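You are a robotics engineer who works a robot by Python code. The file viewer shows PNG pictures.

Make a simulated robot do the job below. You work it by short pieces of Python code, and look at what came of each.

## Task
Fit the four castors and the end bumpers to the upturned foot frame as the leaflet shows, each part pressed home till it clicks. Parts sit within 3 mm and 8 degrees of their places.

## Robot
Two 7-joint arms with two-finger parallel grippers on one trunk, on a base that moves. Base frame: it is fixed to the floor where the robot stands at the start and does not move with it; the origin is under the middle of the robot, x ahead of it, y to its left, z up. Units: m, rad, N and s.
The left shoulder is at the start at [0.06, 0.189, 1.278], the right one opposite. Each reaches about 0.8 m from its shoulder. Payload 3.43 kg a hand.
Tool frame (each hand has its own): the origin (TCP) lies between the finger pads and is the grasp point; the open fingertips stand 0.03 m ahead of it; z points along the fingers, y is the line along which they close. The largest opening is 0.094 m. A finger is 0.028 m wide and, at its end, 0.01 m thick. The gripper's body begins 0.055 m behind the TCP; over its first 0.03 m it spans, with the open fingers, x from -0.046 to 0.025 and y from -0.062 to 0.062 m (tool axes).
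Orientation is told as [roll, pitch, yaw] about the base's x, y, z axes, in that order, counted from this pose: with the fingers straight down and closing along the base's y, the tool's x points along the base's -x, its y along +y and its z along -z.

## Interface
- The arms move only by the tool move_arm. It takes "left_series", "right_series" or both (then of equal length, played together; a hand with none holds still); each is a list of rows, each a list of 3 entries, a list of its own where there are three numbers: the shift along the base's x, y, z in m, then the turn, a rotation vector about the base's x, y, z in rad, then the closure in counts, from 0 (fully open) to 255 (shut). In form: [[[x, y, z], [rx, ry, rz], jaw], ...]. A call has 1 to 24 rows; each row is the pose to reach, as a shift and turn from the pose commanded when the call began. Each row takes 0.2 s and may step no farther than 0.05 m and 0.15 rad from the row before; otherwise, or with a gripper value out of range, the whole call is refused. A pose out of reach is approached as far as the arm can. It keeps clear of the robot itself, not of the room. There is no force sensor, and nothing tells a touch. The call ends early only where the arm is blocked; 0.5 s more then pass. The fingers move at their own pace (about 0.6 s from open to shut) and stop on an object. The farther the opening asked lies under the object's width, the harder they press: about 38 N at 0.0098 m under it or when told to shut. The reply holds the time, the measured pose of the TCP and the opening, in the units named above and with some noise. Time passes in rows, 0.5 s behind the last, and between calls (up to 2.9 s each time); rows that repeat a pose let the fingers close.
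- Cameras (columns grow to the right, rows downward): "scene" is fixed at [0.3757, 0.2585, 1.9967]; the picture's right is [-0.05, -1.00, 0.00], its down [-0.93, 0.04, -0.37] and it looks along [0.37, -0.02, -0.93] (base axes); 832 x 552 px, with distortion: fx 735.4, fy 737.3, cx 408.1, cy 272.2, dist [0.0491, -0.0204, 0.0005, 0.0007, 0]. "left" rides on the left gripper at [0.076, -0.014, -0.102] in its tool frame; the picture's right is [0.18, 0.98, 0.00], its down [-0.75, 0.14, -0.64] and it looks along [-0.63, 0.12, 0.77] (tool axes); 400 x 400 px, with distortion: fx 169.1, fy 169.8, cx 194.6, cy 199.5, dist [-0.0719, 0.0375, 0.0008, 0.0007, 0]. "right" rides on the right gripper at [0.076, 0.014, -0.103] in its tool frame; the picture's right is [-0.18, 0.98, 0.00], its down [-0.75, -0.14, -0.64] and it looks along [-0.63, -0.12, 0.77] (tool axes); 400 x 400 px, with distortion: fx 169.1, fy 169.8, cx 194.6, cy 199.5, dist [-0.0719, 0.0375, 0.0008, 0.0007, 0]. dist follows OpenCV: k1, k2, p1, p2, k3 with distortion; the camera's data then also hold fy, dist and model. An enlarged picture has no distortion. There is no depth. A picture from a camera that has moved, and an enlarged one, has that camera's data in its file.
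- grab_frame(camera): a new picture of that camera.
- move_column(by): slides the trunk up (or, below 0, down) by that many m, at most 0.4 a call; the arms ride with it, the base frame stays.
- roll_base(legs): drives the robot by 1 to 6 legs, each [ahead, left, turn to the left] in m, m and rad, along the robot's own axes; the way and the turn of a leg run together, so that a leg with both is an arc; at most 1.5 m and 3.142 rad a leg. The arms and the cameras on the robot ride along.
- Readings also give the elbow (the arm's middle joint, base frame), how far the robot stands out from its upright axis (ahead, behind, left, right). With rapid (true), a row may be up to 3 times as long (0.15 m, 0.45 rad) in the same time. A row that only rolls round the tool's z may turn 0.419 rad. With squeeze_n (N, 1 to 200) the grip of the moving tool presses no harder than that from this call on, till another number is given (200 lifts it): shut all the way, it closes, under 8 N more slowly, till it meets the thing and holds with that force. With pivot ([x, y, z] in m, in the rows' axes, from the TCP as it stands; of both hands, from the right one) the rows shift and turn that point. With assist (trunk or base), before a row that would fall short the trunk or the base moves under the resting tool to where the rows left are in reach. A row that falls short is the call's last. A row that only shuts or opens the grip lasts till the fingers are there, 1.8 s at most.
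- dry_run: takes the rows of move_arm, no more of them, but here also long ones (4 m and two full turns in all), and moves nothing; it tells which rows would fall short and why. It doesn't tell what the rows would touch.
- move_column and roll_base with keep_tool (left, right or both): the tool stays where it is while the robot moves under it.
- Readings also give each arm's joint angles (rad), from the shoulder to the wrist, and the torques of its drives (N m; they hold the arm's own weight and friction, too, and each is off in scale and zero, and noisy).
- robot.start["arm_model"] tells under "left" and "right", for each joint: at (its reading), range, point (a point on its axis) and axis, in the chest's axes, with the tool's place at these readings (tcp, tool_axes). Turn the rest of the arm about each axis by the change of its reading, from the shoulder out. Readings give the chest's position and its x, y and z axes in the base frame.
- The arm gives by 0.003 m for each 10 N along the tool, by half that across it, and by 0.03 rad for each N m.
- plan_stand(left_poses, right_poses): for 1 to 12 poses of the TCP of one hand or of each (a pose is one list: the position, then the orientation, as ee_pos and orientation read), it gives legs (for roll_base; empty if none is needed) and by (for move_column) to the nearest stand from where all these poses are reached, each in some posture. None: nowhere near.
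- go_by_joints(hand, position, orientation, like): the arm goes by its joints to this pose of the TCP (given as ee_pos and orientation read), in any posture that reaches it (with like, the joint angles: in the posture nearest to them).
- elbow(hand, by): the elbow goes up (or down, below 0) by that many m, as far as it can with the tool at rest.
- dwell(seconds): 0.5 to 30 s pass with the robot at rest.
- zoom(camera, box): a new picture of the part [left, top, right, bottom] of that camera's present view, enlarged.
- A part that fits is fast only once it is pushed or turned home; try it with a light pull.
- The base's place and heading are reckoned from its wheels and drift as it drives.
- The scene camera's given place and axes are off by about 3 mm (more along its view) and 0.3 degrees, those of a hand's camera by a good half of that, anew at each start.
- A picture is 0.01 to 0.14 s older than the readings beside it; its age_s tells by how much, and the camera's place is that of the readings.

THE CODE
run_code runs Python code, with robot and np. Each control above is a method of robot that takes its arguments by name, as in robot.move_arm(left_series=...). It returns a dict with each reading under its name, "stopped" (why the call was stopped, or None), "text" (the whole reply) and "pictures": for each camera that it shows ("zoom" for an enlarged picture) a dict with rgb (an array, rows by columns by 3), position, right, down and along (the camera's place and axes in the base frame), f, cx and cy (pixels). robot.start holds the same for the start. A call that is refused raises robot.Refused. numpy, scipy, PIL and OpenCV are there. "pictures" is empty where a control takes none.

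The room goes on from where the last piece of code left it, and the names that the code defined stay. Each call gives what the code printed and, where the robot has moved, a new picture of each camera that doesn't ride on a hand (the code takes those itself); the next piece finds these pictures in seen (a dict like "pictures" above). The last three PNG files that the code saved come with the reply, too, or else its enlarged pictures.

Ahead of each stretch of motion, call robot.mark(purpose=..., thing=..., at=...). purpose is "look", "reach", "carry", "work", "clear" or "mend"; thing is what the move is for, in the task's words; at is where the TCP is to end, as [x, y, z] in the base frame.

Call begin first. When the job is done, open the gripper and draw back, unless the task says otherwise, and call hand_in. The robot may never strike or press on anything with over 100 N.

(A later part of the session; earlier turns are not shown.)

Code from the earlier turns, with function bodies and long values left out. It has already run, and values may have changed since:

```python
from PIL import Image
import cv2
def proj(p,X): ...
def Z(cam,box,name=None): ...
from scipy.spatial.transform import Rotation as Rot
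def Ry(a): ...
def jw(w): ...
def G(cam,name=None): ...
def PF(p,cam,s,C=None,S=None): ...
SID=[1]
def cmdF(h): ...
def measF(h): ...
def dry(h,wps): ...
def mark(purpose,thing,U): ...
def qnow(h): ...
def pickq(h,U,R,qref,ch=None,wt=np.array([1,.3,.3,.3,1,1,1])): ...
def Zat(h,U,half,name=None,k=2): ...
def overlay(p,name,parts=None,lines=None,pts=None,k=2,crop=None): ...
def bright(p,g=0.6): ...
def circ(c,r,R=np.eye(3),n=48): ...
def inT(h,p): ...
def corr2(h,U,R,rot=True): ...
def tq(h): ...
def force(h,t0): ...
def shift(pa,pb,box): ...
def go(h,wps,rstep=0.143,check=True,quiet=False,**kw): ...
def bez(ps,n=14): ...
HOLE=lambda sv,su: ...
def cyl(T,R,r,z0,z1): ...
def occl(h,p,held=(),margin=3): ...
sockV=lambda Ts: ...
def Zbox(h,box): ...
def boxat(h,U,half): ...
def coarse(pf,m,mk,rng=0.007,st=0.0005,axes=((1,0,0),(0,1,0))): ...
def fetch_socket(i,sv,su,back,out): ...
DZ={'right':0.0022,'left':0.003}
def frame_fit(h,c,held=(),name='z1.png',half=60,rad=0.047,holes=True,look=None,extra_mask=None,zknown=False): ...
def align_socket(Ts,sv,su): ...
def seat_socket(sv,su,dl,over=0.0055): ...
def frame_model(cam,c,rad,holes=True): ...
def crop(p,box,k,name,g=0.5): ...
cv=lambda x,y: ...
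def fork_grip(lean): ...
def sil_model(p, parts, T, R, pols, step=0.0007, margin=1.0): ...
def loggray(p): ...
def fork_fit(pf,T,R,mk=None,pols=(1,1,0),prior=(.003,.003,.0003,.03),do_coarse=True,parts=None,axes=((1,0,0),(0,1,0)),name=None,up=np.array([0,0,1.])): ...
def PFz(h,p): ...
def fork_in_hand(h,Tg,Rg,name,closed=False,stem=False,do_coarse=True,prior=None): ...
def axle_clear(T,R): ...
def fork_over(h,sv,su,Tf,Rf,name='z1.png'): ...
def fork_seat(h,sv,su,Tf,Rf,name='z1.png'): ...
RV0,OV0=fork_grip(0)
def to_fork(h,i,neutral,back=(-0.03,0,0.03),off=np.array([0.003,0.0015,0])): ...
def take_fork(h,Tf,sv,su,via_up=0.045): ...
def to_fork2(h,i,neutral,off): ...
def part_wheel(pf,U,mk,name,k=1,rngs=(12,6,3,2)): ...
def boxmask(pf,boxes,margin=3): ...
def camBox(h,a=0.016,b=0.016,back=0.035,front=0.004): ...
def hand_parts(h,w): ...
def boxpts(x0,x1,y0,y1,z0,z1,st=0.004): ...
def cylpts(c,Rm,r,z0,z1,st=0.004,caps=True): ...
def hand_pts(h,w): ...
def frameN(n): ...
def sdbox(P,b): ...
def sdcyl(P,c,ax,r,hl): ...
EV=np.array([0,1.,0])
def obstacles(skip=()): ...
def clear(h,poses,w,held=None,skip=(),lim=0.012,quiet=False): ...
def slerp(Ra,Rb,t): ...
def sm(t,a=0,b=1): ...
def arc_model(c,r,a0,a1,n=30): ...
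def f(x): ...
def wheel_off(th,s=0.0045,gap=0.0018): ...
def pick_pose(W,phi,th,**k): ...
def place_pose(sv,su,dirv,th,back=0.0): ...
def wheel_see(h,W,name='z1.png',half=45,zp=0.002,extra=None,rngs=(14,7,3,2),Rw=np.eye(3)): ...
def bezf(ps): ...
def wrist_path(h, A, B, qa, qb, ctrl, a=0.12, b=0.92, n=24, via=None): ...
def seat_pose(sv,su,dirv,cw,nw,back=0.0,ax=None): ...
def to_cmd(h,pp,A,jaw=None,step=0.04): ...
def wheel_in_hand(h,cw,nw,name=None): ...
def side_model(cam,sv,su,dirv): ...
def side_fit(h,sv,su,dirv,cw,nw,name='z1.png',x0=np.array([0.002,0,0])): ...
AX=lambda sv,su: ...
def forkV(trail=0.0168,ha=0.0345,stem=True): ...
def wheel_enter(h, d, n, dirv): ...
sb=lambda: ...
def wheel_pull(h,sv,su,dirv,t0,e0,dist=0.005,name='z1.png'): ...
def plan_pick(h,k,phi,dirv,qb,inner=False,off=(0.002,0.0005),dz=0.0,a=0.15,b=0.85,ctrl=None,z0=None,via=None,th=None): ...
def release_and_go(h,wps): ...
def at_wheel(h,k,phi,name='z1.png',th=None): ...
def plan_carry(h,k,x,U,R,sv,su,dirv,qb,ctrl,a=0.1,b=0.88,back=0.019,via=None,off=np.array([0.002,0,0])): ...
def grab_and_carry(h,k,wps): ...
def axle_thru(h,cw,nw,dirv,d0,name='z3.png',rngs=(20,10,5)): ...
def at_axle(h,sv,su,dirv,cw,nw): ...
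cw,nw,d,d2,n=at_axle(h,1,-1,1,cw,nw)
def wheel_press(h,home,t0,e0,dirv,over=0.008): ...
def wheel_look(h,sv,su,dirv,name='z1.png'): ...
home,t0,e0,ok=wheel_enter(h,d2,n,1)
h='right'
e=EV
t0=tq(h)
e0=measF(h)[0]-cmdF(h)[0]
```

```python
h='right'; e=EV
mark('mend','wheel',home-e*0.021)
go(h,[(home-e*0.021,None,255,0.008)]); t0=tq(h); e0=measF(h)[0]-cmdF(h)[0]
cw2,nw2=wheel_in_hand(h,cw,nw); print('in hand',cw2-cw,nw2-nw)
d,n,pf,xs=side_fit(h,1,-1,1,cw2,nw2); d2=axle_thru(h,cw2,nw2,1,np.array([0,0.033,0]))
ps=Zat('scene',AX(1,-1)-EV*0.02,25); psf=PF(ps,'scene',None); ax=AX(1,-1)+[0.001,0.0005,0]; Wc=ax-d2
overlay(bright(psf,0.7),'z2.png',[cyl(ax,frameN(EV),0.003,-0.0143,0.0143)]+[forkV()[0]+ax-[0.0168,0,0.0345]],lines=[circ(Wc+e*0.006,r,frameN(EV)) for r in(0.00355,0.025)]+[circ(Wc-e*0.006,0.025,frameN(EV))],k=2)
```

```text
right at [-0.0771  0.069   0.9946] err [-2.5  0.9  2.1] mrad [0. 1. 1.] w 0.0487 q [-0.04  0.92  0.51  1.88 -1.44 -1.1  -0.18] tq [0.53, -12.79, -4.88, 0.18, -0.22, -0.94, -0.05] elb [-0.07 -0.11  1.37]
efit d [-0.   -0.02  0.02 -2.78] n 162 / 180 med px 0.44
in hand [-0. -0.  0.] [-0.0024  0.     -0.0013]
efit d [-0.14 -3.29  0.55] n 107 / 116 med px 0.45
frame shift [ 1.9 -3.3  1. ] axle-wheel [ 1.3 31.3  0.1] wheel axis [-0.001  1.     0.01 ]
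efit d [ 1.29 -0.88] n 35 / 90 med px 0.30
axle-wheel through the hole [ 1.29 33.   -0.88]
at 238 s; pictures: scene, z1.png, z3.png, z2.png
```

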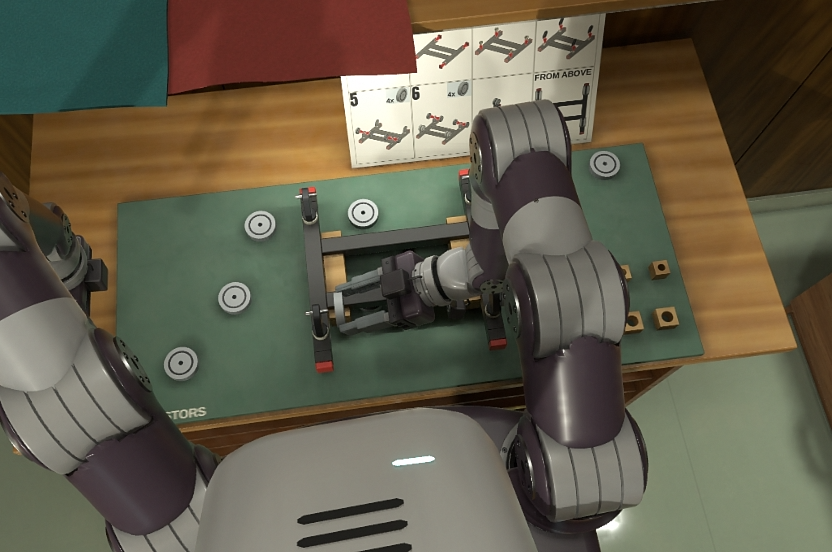

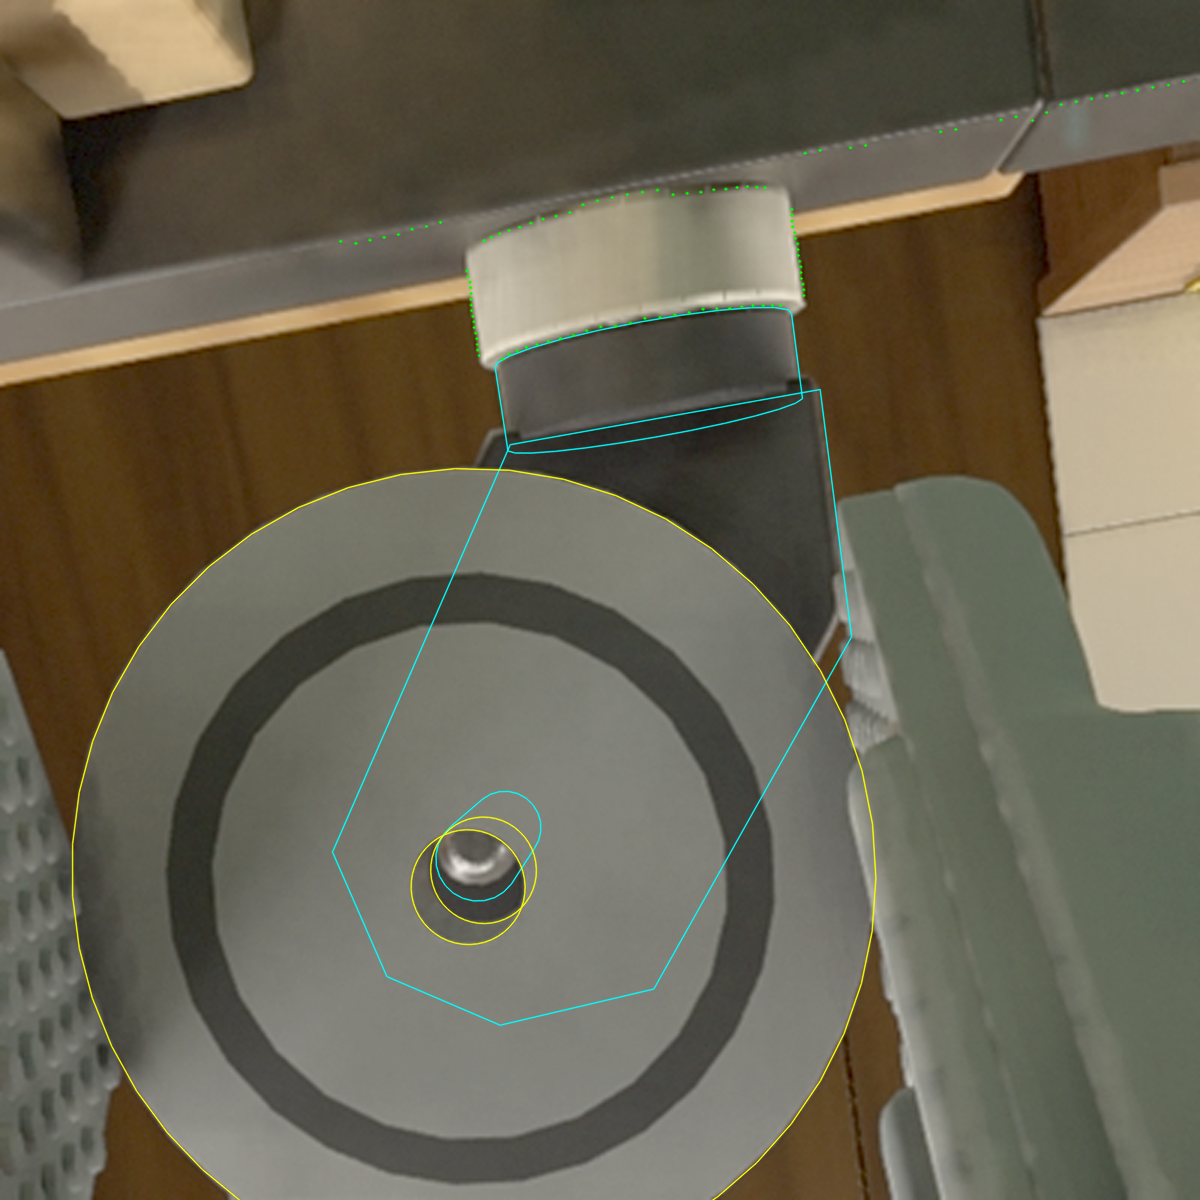

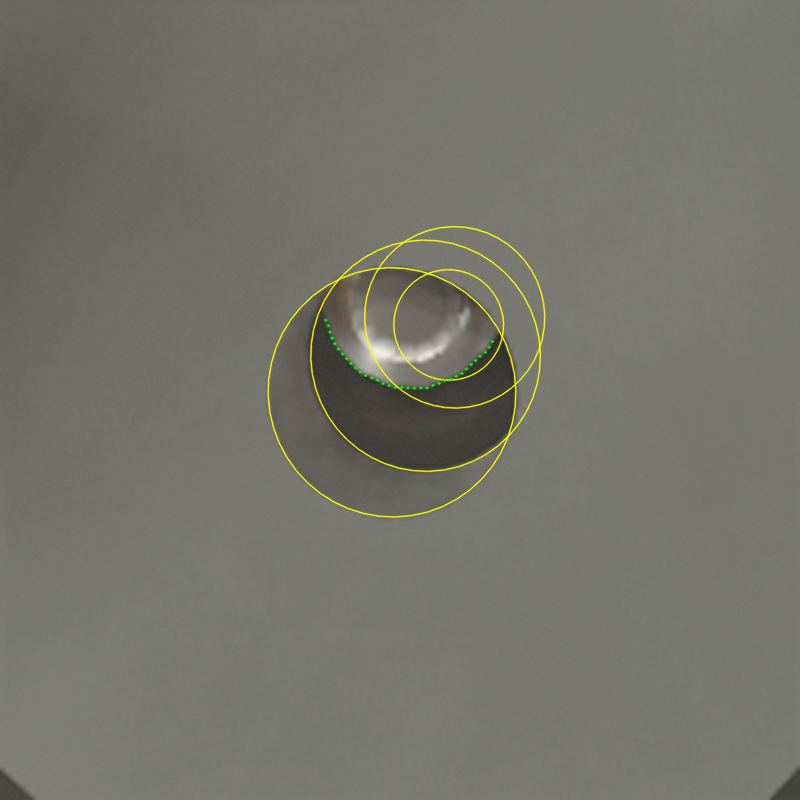

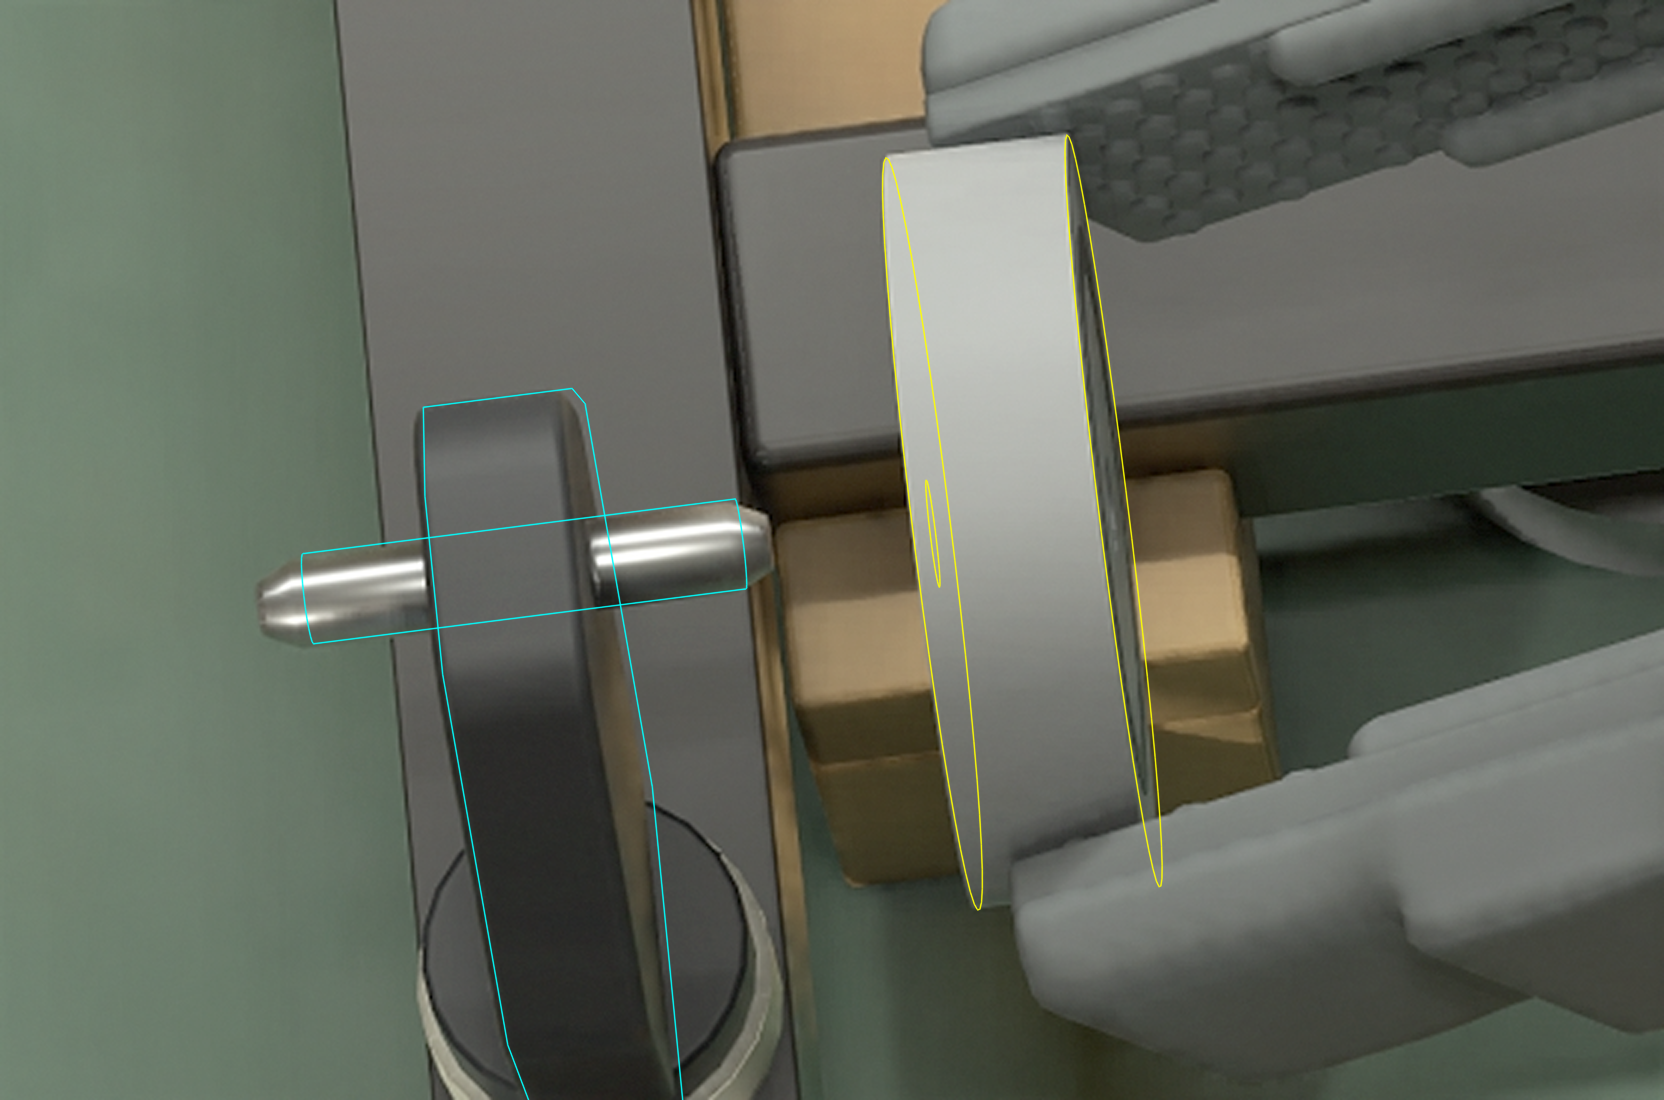

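```python
h='right'; e=EV
Uc=cmdF(h)[0]; home=Uc+np.array([0.0008,0.0335,-0.0007])-e*0.011
mark('mend','wheel',home)
go(h,[(home-e*0.016,None,255,0.006),(home-e*0.001,None,255,0.005),(home+e*0.0095,None,255,0.003)]); F=force(h,t0); print('lag',np.round((measF(h)[0]-cmdF(h)[0]-e0)*1000,1))
mark('work','wheel',home)
z0=wheel_pull('right',1,-1,1,t0,e0,dist=0.005)
```

```text
right at [-0.0747  0.0913  0.9945] err [-0.8 -8.9  2.7] mrad [-4.  0.  1.] w 0.0487 q [-0.14  0.92  0.51  1.87 -1.36 -1.1  -0.16] tq [-5.18, -13.68, -6.44, -1.28, -0.5, -3.27, 0.14] elb [-0.07 -0.09  1.36]
force by hand ~ [ 0.5 21.3  1.4]
lag [ 1.7 -9.7  0.6]
right at [-0.0731  0.0866  0.9938] err [-0.1  1.2  1.7] mrad [0. 0. 0.] w 0.0487 q [-0.1   0.92  0.51  1.86 -1.39 -1.11 -0.16] tq [1.03, -13.17, -6.11, -0.95, 0.16, -1.06, 0.04] elb [-0.07 -0.1   1.36]
force by hand ~ [ 2.6  0.5 -0.1]
hand moved [ 1.6 -4.7 -0.7] lag [ 2.4  0.3 -0.4] socket shift in hand picture px [2.3 2.1]
at 241 s; pictures: scene, z1.png
```

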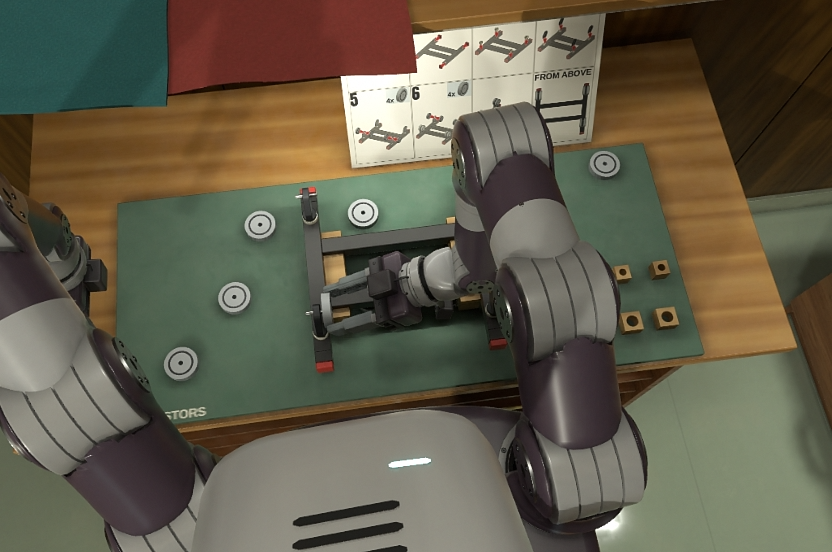

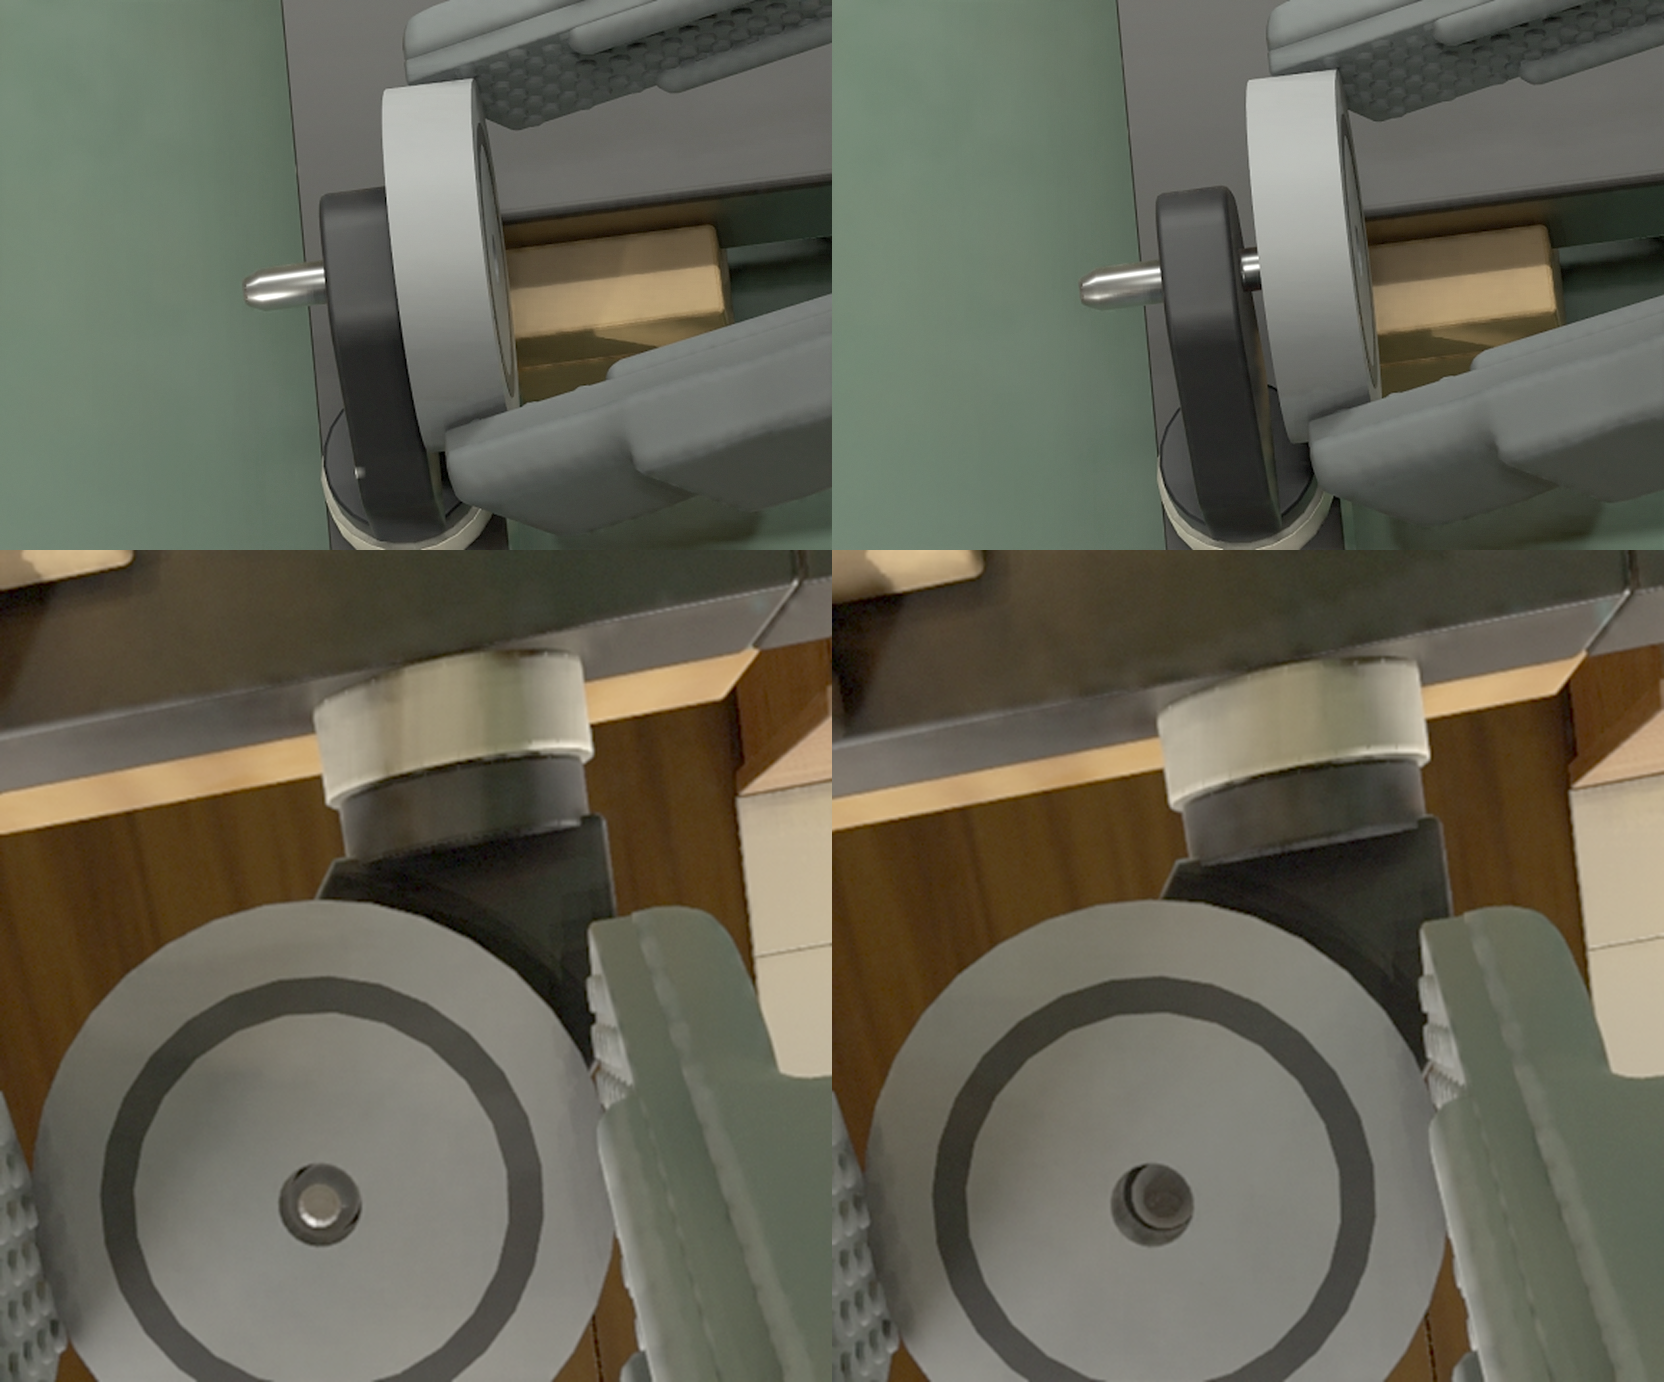

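```python
h='right'; e=EV
pre=home-e*0.019
clear(h,[(pre+[0,0,z+0.002],cmdF(h)[1]) for z in (0,0.02,0.04,0.06)],0.049,held=(cw,nw),lim=0.02)
mark('mend','wheel',pre)
go(h,[(pre,None,255,0.008),(pre+[0,-0.002,0.055],None,255,0.025),(pre+[0,0,0.004],None,255,0.025),(pre,None,255,0.01)]); t0=tq(h); e0=measF(h)[0]-cmdF(h)[0]
d2=axle_thru(h,cw2,nw2,1,np.array([0,0.031,0]))
```

```text
clear: wheel-axle1-1 5.7@1, wheel-sock1-1 13.7@0, cam-axle-1-1 14.1@1, cam-stop-1-1 15.9@0, wheel-fork1-1 17.7@0, wheel-rail1 19.5@0, fing-axle1-1 19.6@0, wheel-bar-1 19.7@0
right at [-0.0743  0.0722  0.9938] err [-0.5  0.5  2. ] mrad [-1. -0. -2.] w 0.0487 q [-0.06  0.92  0.52  1.86 -1.44 -1.1  -0.17] tq [0.02, -12.78, -4.94, 0.0, -0.16, -0.96, -0.06] elb [-0.07 -0.11  1.37]
efit d [-0.63  0.51] n 37 / 90 med px 0.21
axle-wheel through the hole [-0.63 31.    0.51]
at 243 s; pictures: scene, z3.png
```

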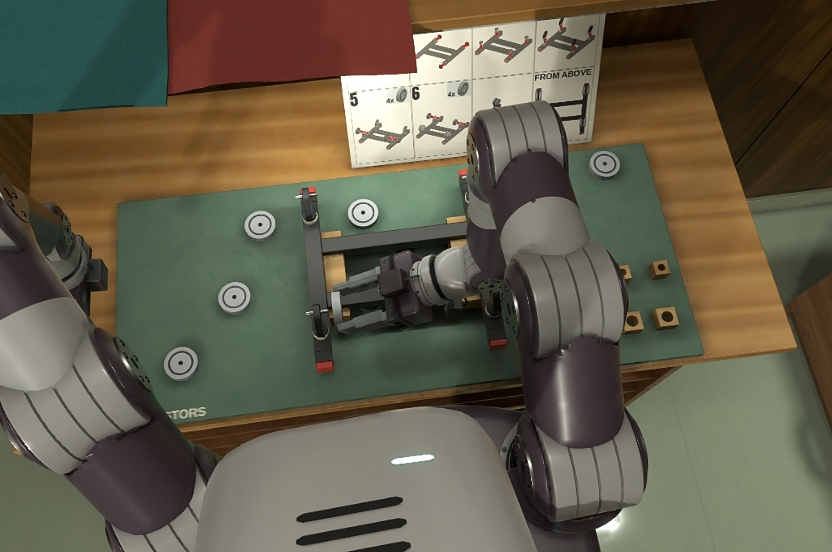

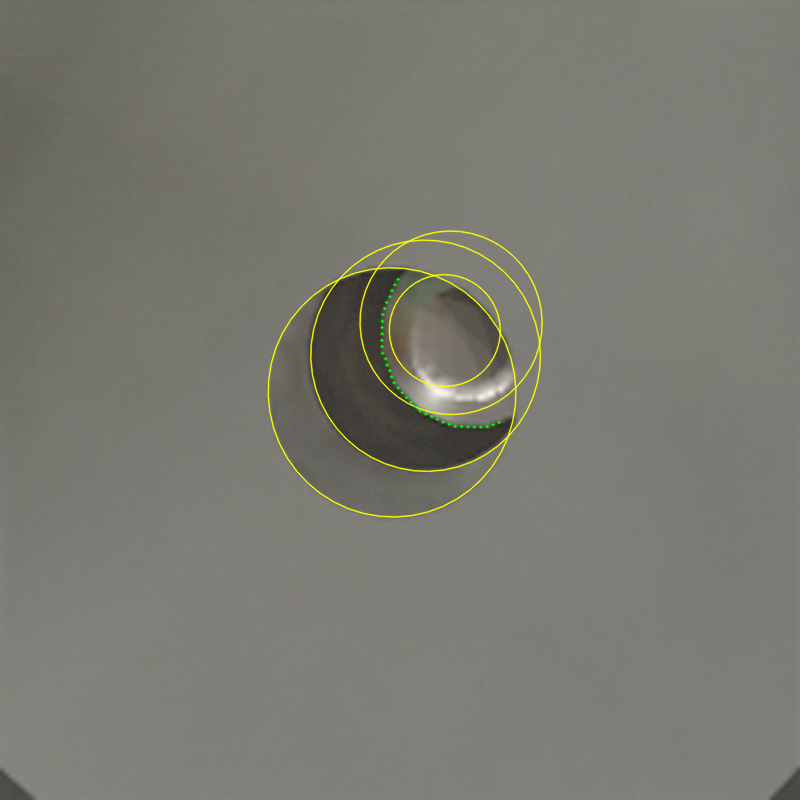

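```python
h='right'; e=EV
def wheel_pull(h,sv,su,dirv,t0,e0,dist=0.0045,name='z1.png'):
    e=EV*dirv; z0=measF(h)[0]-e0; Uc=cmdF(h)[0]; lat=0.5*((z0-Uc)-e*((z0-Uc)@e)); mid=Uc+e*((z0-Uc)@e)+lat; tgt=mid-e*dist
    g=G('scene'); c=proj(PF(g,'scene',None),AX(sv,su)-e*0.005); bs=[c[0]-39,c[1]-26,c[0]+39,c[1]+26]; bh=boxat(h,HOLE(sv,su)+[0.008,0,0.025],40)
    a,a2=Z('scene',bs),Z(h,bh); u0=measF(h)[0]
    go(h,[(mid,None,255,0.005),(tgt,None,255,0.0025)]); F=force(h,t0); b,b2=Z('scene',bs),Z(h,bh)
    cs=proj(PF(a2,h,SID[0]),HOLE(sv,su)+[0,-dirv*0.01,0.006]).astype(int); roi=(max(cs[0]-80,0),max(cs[1]-45,0),min(cs[0]+80,400),cs[1]+40)
    print('hand moved',np.round((measF(h)[0]-u0)*1000,1),'lag',np.round((measF(h)[0]-tgt-e0)*1000,1),'socket shift in hand picture px',shift(a2,b2,roi))
    rs=lambda q:cv2.resize(np.asarray(bright(q,0.55)['rgb']),(832,832),interpolation=cv2.INTER_CUBIC)
    Image.fromarray(np.vstack([np.hstack([bright(a,0.7)['rgb'],bright(b,0.7)['rgb']]),np.hstack([rs(a2),rs(b2)])])).save(name)
    return measF(h)[0]-e0
Uc=cmdF(h)[0]; home=Uc+np.array([-0.0005,0.0305,0.0004])-e*0.011
mark('work','wheel',home)
go(h,[(home-e*0.016,None,255,0.006),(home-e*0.001,None,255,0.005),(home+e*0.0105,None,255,0.003)]); F=force(h,t0); print('lag',np.round((measF(h)[0]-cmdF(h)[0]-e0)*1000,1))
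z0=wheel_pull('right',1,-1,1,t0,e0)
```

```text
right at [-0.0744  0.0971  0.996 ] err [-0.1 -4.6  3.8] mrad [-3. -0.  2.] w 0.0487 q [-0.15  0.9   0.52  1.86 -1.35 -1.11 -0.15] tq [-3.47, -10.68, -4.74, -0.57, -0.39, -1.4, 0.09] elb [-0.07 -0.08  1.36]
force by hand ~ [-0.6 12.8 -4.7]
lag [ 0.4 -5.1  1.8]
right at [-0.0736  0.0945  0.9955] err [0.6 2.4 2.4] mrad [ 4. -0. -5.] w 0.0487 q [-0.13  0.91  0.52  1.86 -1.37 -1.12 -0.16] tq [0.86, -11.18, -4.31, 0.17, -0.18, -0.33, -0.1] elb [-0.07 -0.09  1.36]
force by hand ~ [-0.4 -2.7 -2.3]
hand moved [ 0.9 -2.6 -0.5] lag [1.1 1.9 0.4] socket shift in hand picture px [0.  3.6]
at 245 s; pictures: scene, z1.png
```

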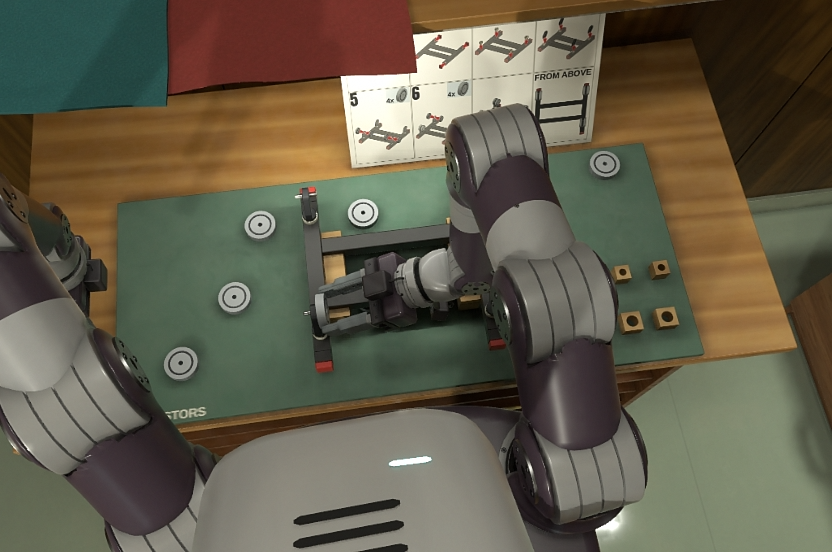

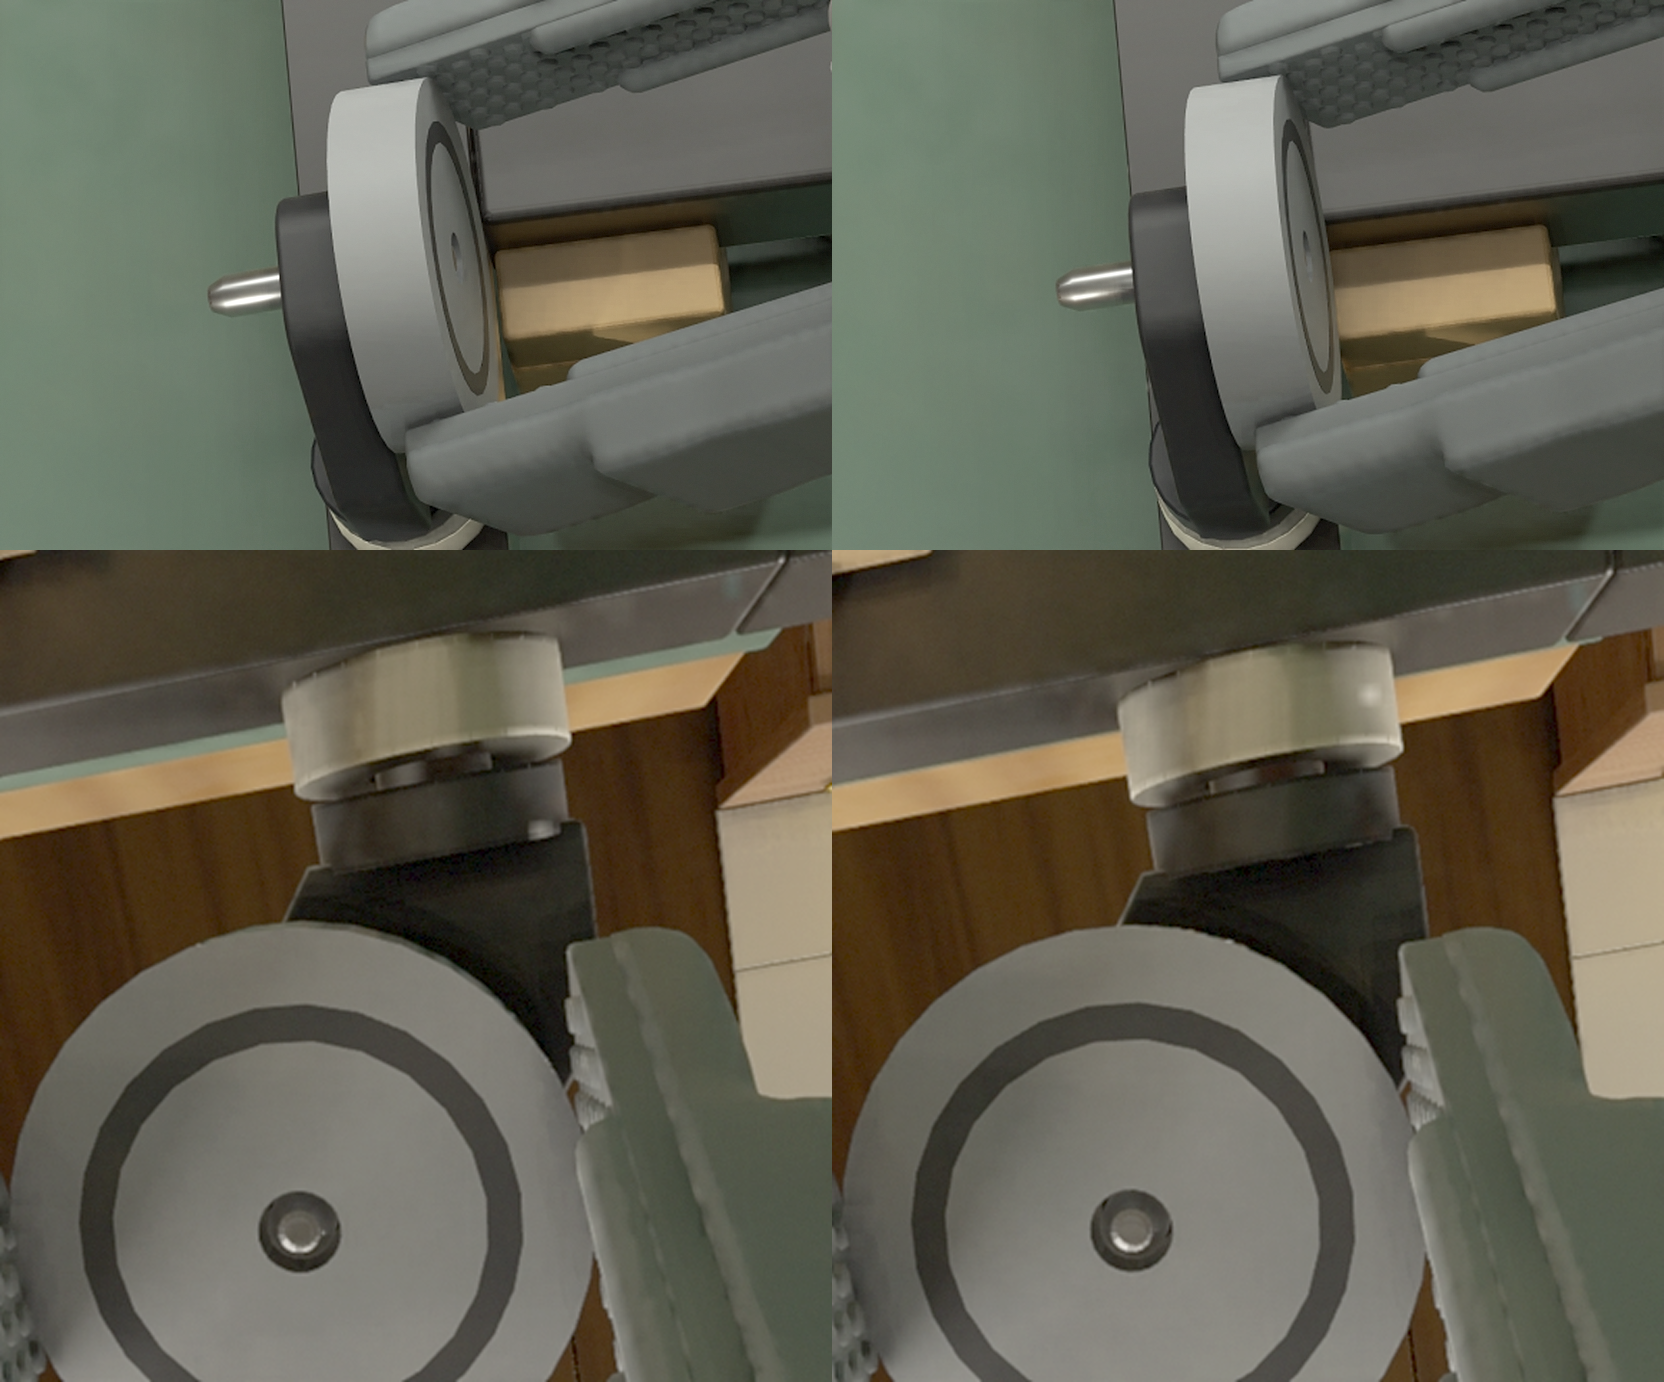

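```python
h='right'
Uc,Rc=cmdF(h); A=(Uc+[0,0,DZ[h]],Rc)
stem=HOLE(1,-1)+[0.002,0.001,0.008]
gp=stem+np.array([-0.0052,-0.006,0.0525]); B=(gp+[0,0,0.042],RV0)
qb=pickq(h,*B,np.array([-0.78,0.52,0.42,1.8,0,0.39,0.78])); print(qnow(h),qb)
FITTED=[(-1,-1,1),(1,-1,1)]
pp=wrist_path(h,A,B,qnow(h),qb,[A[0]+[0,-0.012,0.06],A[0]+[0,-0.005,0.10],B[0]+[0,-0.005,0.035]],0.2,0.92,via=[(0.6,-1.1,-0.05,0.75)])
ws=[0.062-0.022*sm(i/len(pp),0.4,0.9) for i in range(len(pp))]
clear(h,[(u-[0.002,0,0],r) for u,r in pp],ws,lim=0.02); print([round(float(Rot.from_matrix(b[1]@a[1].T).magnitude()),2) for a,b in zip(pp,pp[1:])])
dry(h,[(u-[0,0,DZ[h]],r) for u,r in pp[:24]])
```

```text
[-0.127  0.909  0.522  1.857 -1.367 -1.117 -0.162] [-0.7693  0.5465  0.3065  1.8971 -0.001   0.3908  0.7733]
  q [-0.11  0.83  0.38  2.04 -1.4  -1.1  -0.12] -> [-0.76  0.44  0.45  1.81 -0.    0.44  0.77]
  clear: fing-F1-11 4.0@0, fing-fork1-1 5.7@0
[0.0, 0.0, 0.13, 0.12, 0.12, 0.11, 0.1, 0.1, 0.09, 0.08, 0.07, 0.07, 0.07, 0.09, 0.13, 0.17, 0.2, 0.23, 0.25, 0.0, 0.0, 0.0]
right dry: every row is in reach
at 245 s; pictures: scene
```

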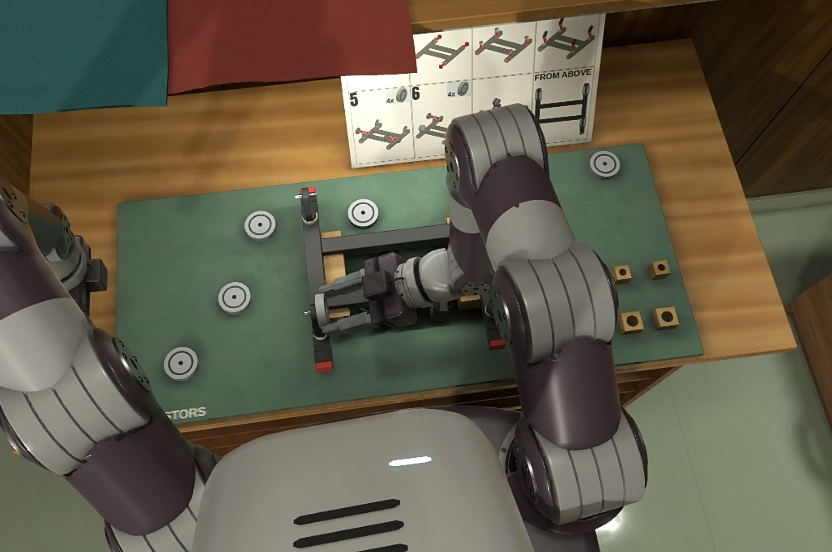

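```python
h='right'
B=(gp+[0,0,0.046],RV0)
pp=wrist_path(h,A,B,qnow(h),qb,[A[0]+[0,-0.012,0.06],A[0]+[0,-0.005,0.11],B[0]+[0,-0.005,0.035]],0.2,0.92,via=[(0.55,-1.0,-0.05,0.55)])
ws=[0.062-0.022*sm(i/len(pp),0.4,0.9) for i in range(len(pp))]
clear(h,[(u-[0.002,0,0],r) for u,r in pp[3:]],ws[3:],lim=0.03)
mark('mend','castor fork',B[0])
go(h,[(None,None,jw(0.062))])
wheel_look(h,1,-1,1)
```

```text
q [-0.11  0.7   0.59  1.91 -1.43 -1.09 -0.07] -> [-0.76  0.46  0.39  1.85 -0.    0.44  0.77]
  clear: fing-F1-11 11.4@19, fing-fork1-1 21.9@19
right at [-0.0754  0.0928  0.9945] err [-1.3  0.7  1.4] mrad [ 4.  1. -4.] w 0.0617 q [-0.12  0.91  0.52  1.86 -1.37 -1.12 -0.16] tq [-0.07, -12.94, -5.55, 0.13, -0.18, -0.92, 0.03] elb [-0.08 -0.09  1.36]
at 246 s; pictures: scene, z1.png
```

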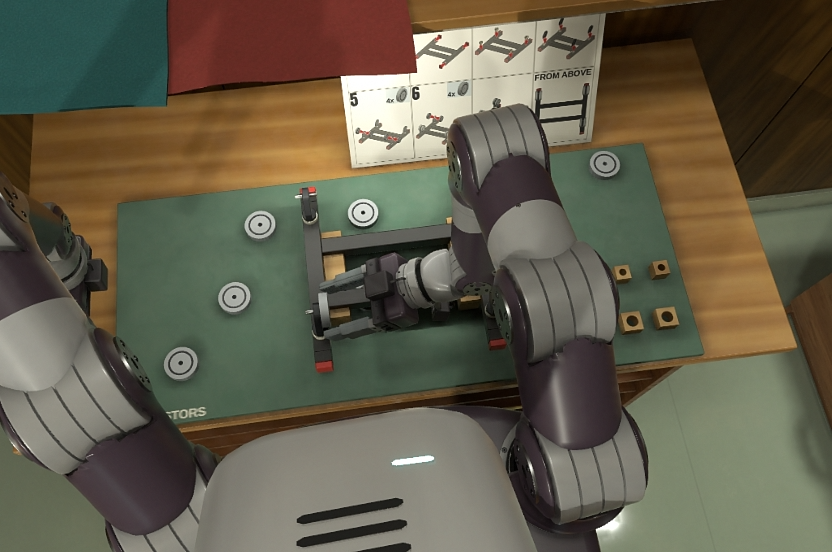

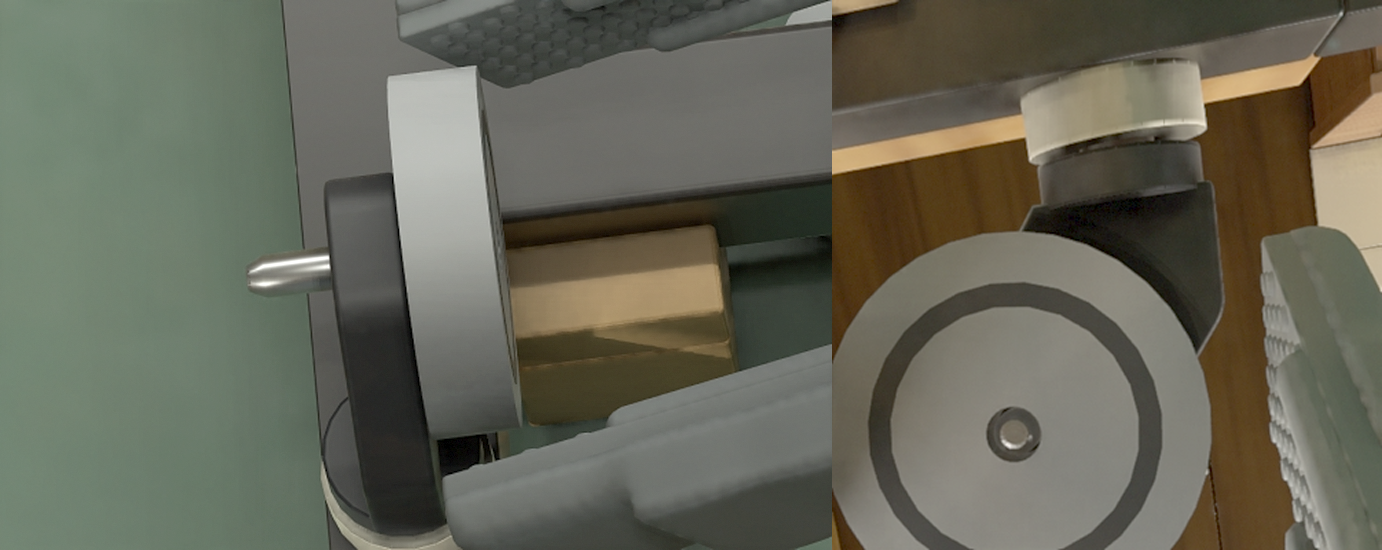

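```python
h='right'
wps=[(u-[0,0,DZ[h]],r,jw(w),0.02 if i<2 else 0.04) for i,((u,r),w) in enumerate(zip(pp,ws))]
go(h,wps)
p=Zat(h,stem+[0.008,-0.005,0.03],50); pf,U,R=PFz(h,p)
overlay(bright(pf,0.55),'z1.png',[V+stem for V in forkV(stem=False)]+[cyl(stem+[0.0168,-0.011,0.0345],frameN(EV),0.025,-0.006,0.006)],k=3)
```

```text
right at [-0.0989  0.1256  1.0518] err [-0.7  0.6  2.5] mrad [-4.  2. -0.] w 0.0406 q [-0.77  0.41  0.55  1.75 -0.    0.44  0.78] tq [0.5, -11.91, -7.36, -2.94, -0.05, -0.05, -0.06] elb [-0.2   0.02  1.49]
at 250 s; pictures: scene, z1.png
```

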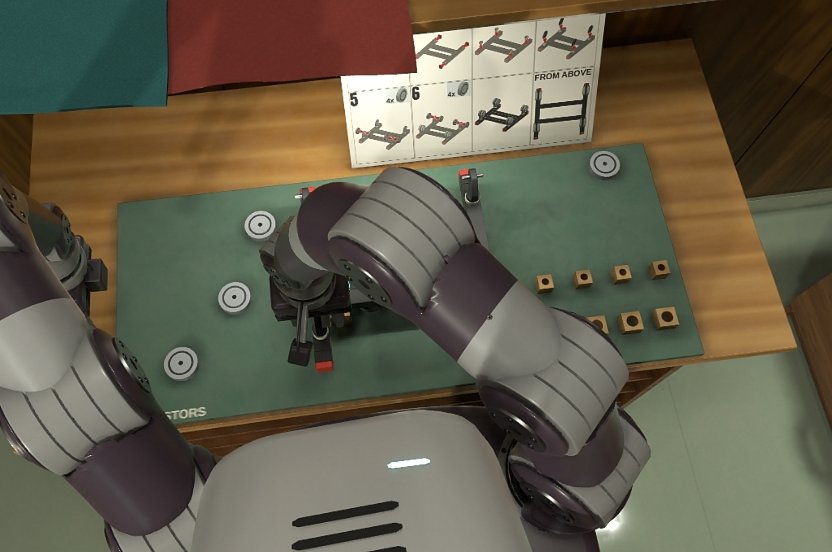

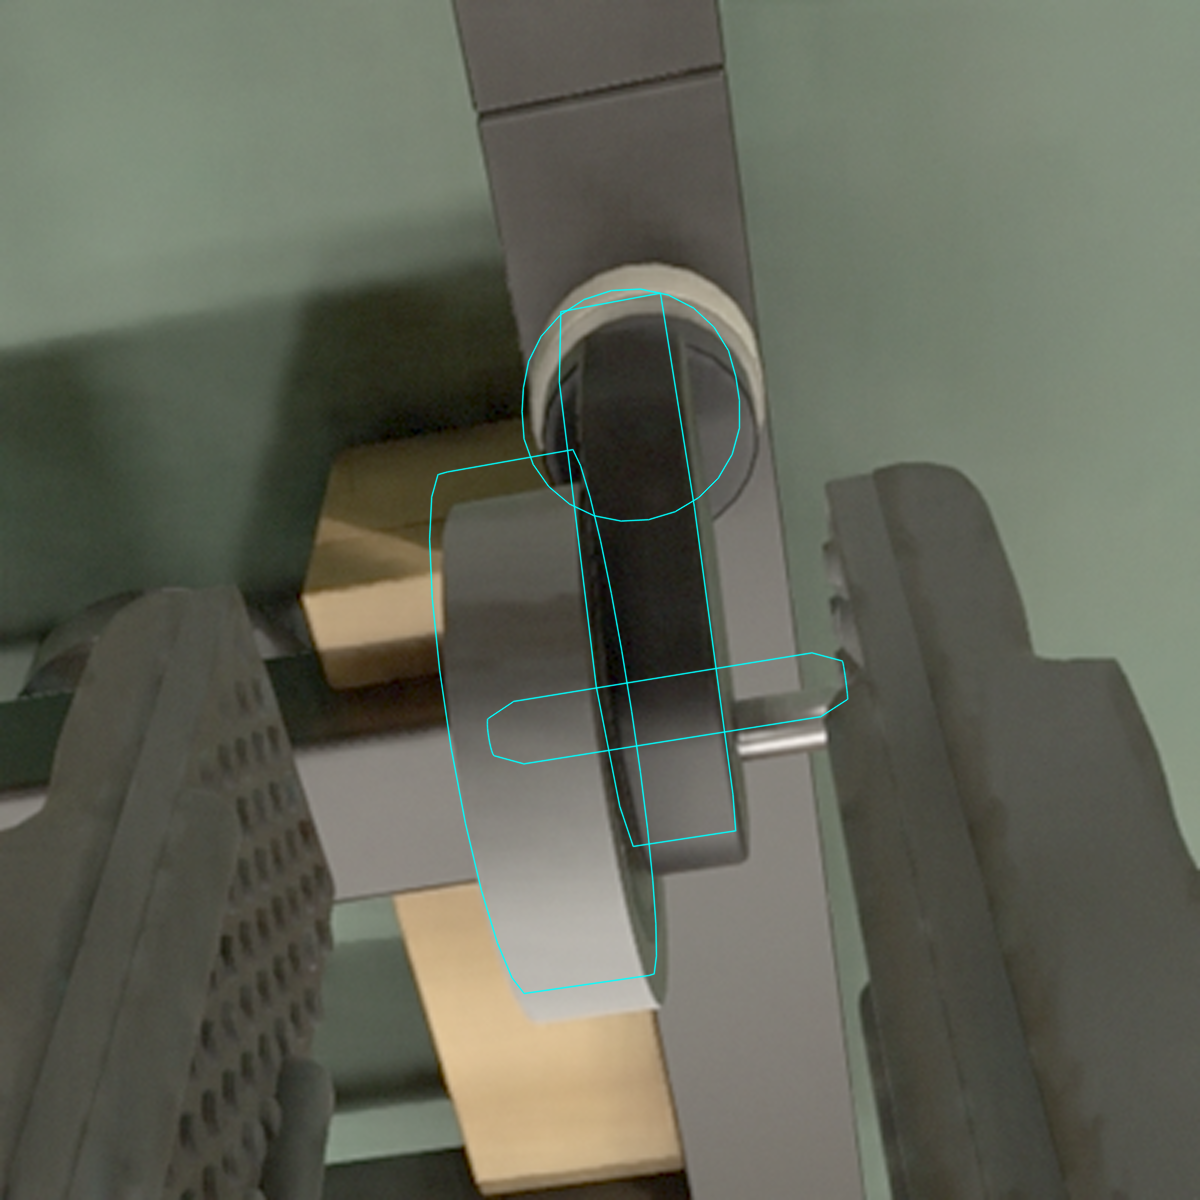

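```python
h='right'
def castorV(stem=False,side=-1):
    return forkV(stem=stem)+[cyl(np.array([0.0168,side*0.0113,0.0345]),frameN(EV),0.025,-0.006,0.006)]
Ql=Ry(0.045)
parts=castorV(); o,Qf=fork_fit(pf,stem+[0.002,0.0015,0.0005],Ql,occl(h,p,margin=1.5),pols=(None,0,0,0),parts=parts,prior=(.002,.002,.0003,.03),name='z1.png')
print(o,np.round(Rot.from_matrix(Qf).as_rotvec()*1000))
C=corr2(h,U,R,rot=False)
Rg=Qf@RV0; Ug=o+Qf@np.array([-0.0045,-0.006,0.0525])
mark('mend','castor fork',C(Ug,Rg)[0])
go(h,[C(Ug+Qf@[0,0,0.03],Rg,jw(0.038),0.02),C(Ug,Rg,jw(0.038),0.015)])
p=Zat(h,o+[0.006,-0.005,0.025],48); pt=inT(h,p)
Tf,Rf=fork_fit(pt,Rg.T@(o-Ug),Rg.T@Qf,occl(h,p,margin=1.5),pols=(None,0,0,0),parts=parts,prior=(.002,.002,.0005,.03),axes=((1,0,0),(0,1,0)),up=np.array([0,0,-1.]),name='z2.png'); print(Tf,Rg.T@(o-Ug),np.round(Rot.from_matrix(RV0@Rf).as_rotvec()*1000))
```

```text
efit d [-0.03  0.02  0.05  0.11] n 99 / 135 med px 0.75
[-0.0922  0.1319  0.9561] [-0. 45.  1.]
offset cmd-true mm [ 0.2 -0.5 -2.2] mrad [0. 1. 2.]
right at [-0.0944  0.1261  1.0081] err [-0.3  0.7  1.6] mrad [ 2. -6. -3.] w 0.0377 q [-0.75  0.54  0.57  1.67  0.08  0.39  0.68] tq [0.72, -12.96, -7.24, -2.52, 0.02, -0.03, -0.07] elb [-0.18  0.04  1.45]
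efit d [-0.03 -0.02  0.07  0.53] n 118 / 173 med px 0.42
[-0.0038  0.0059  0.0516] [-0.0045  0.006   0.0525] [0. 0. 6.]
at 251 s; pictures: scene, z1.png, z2.png
```

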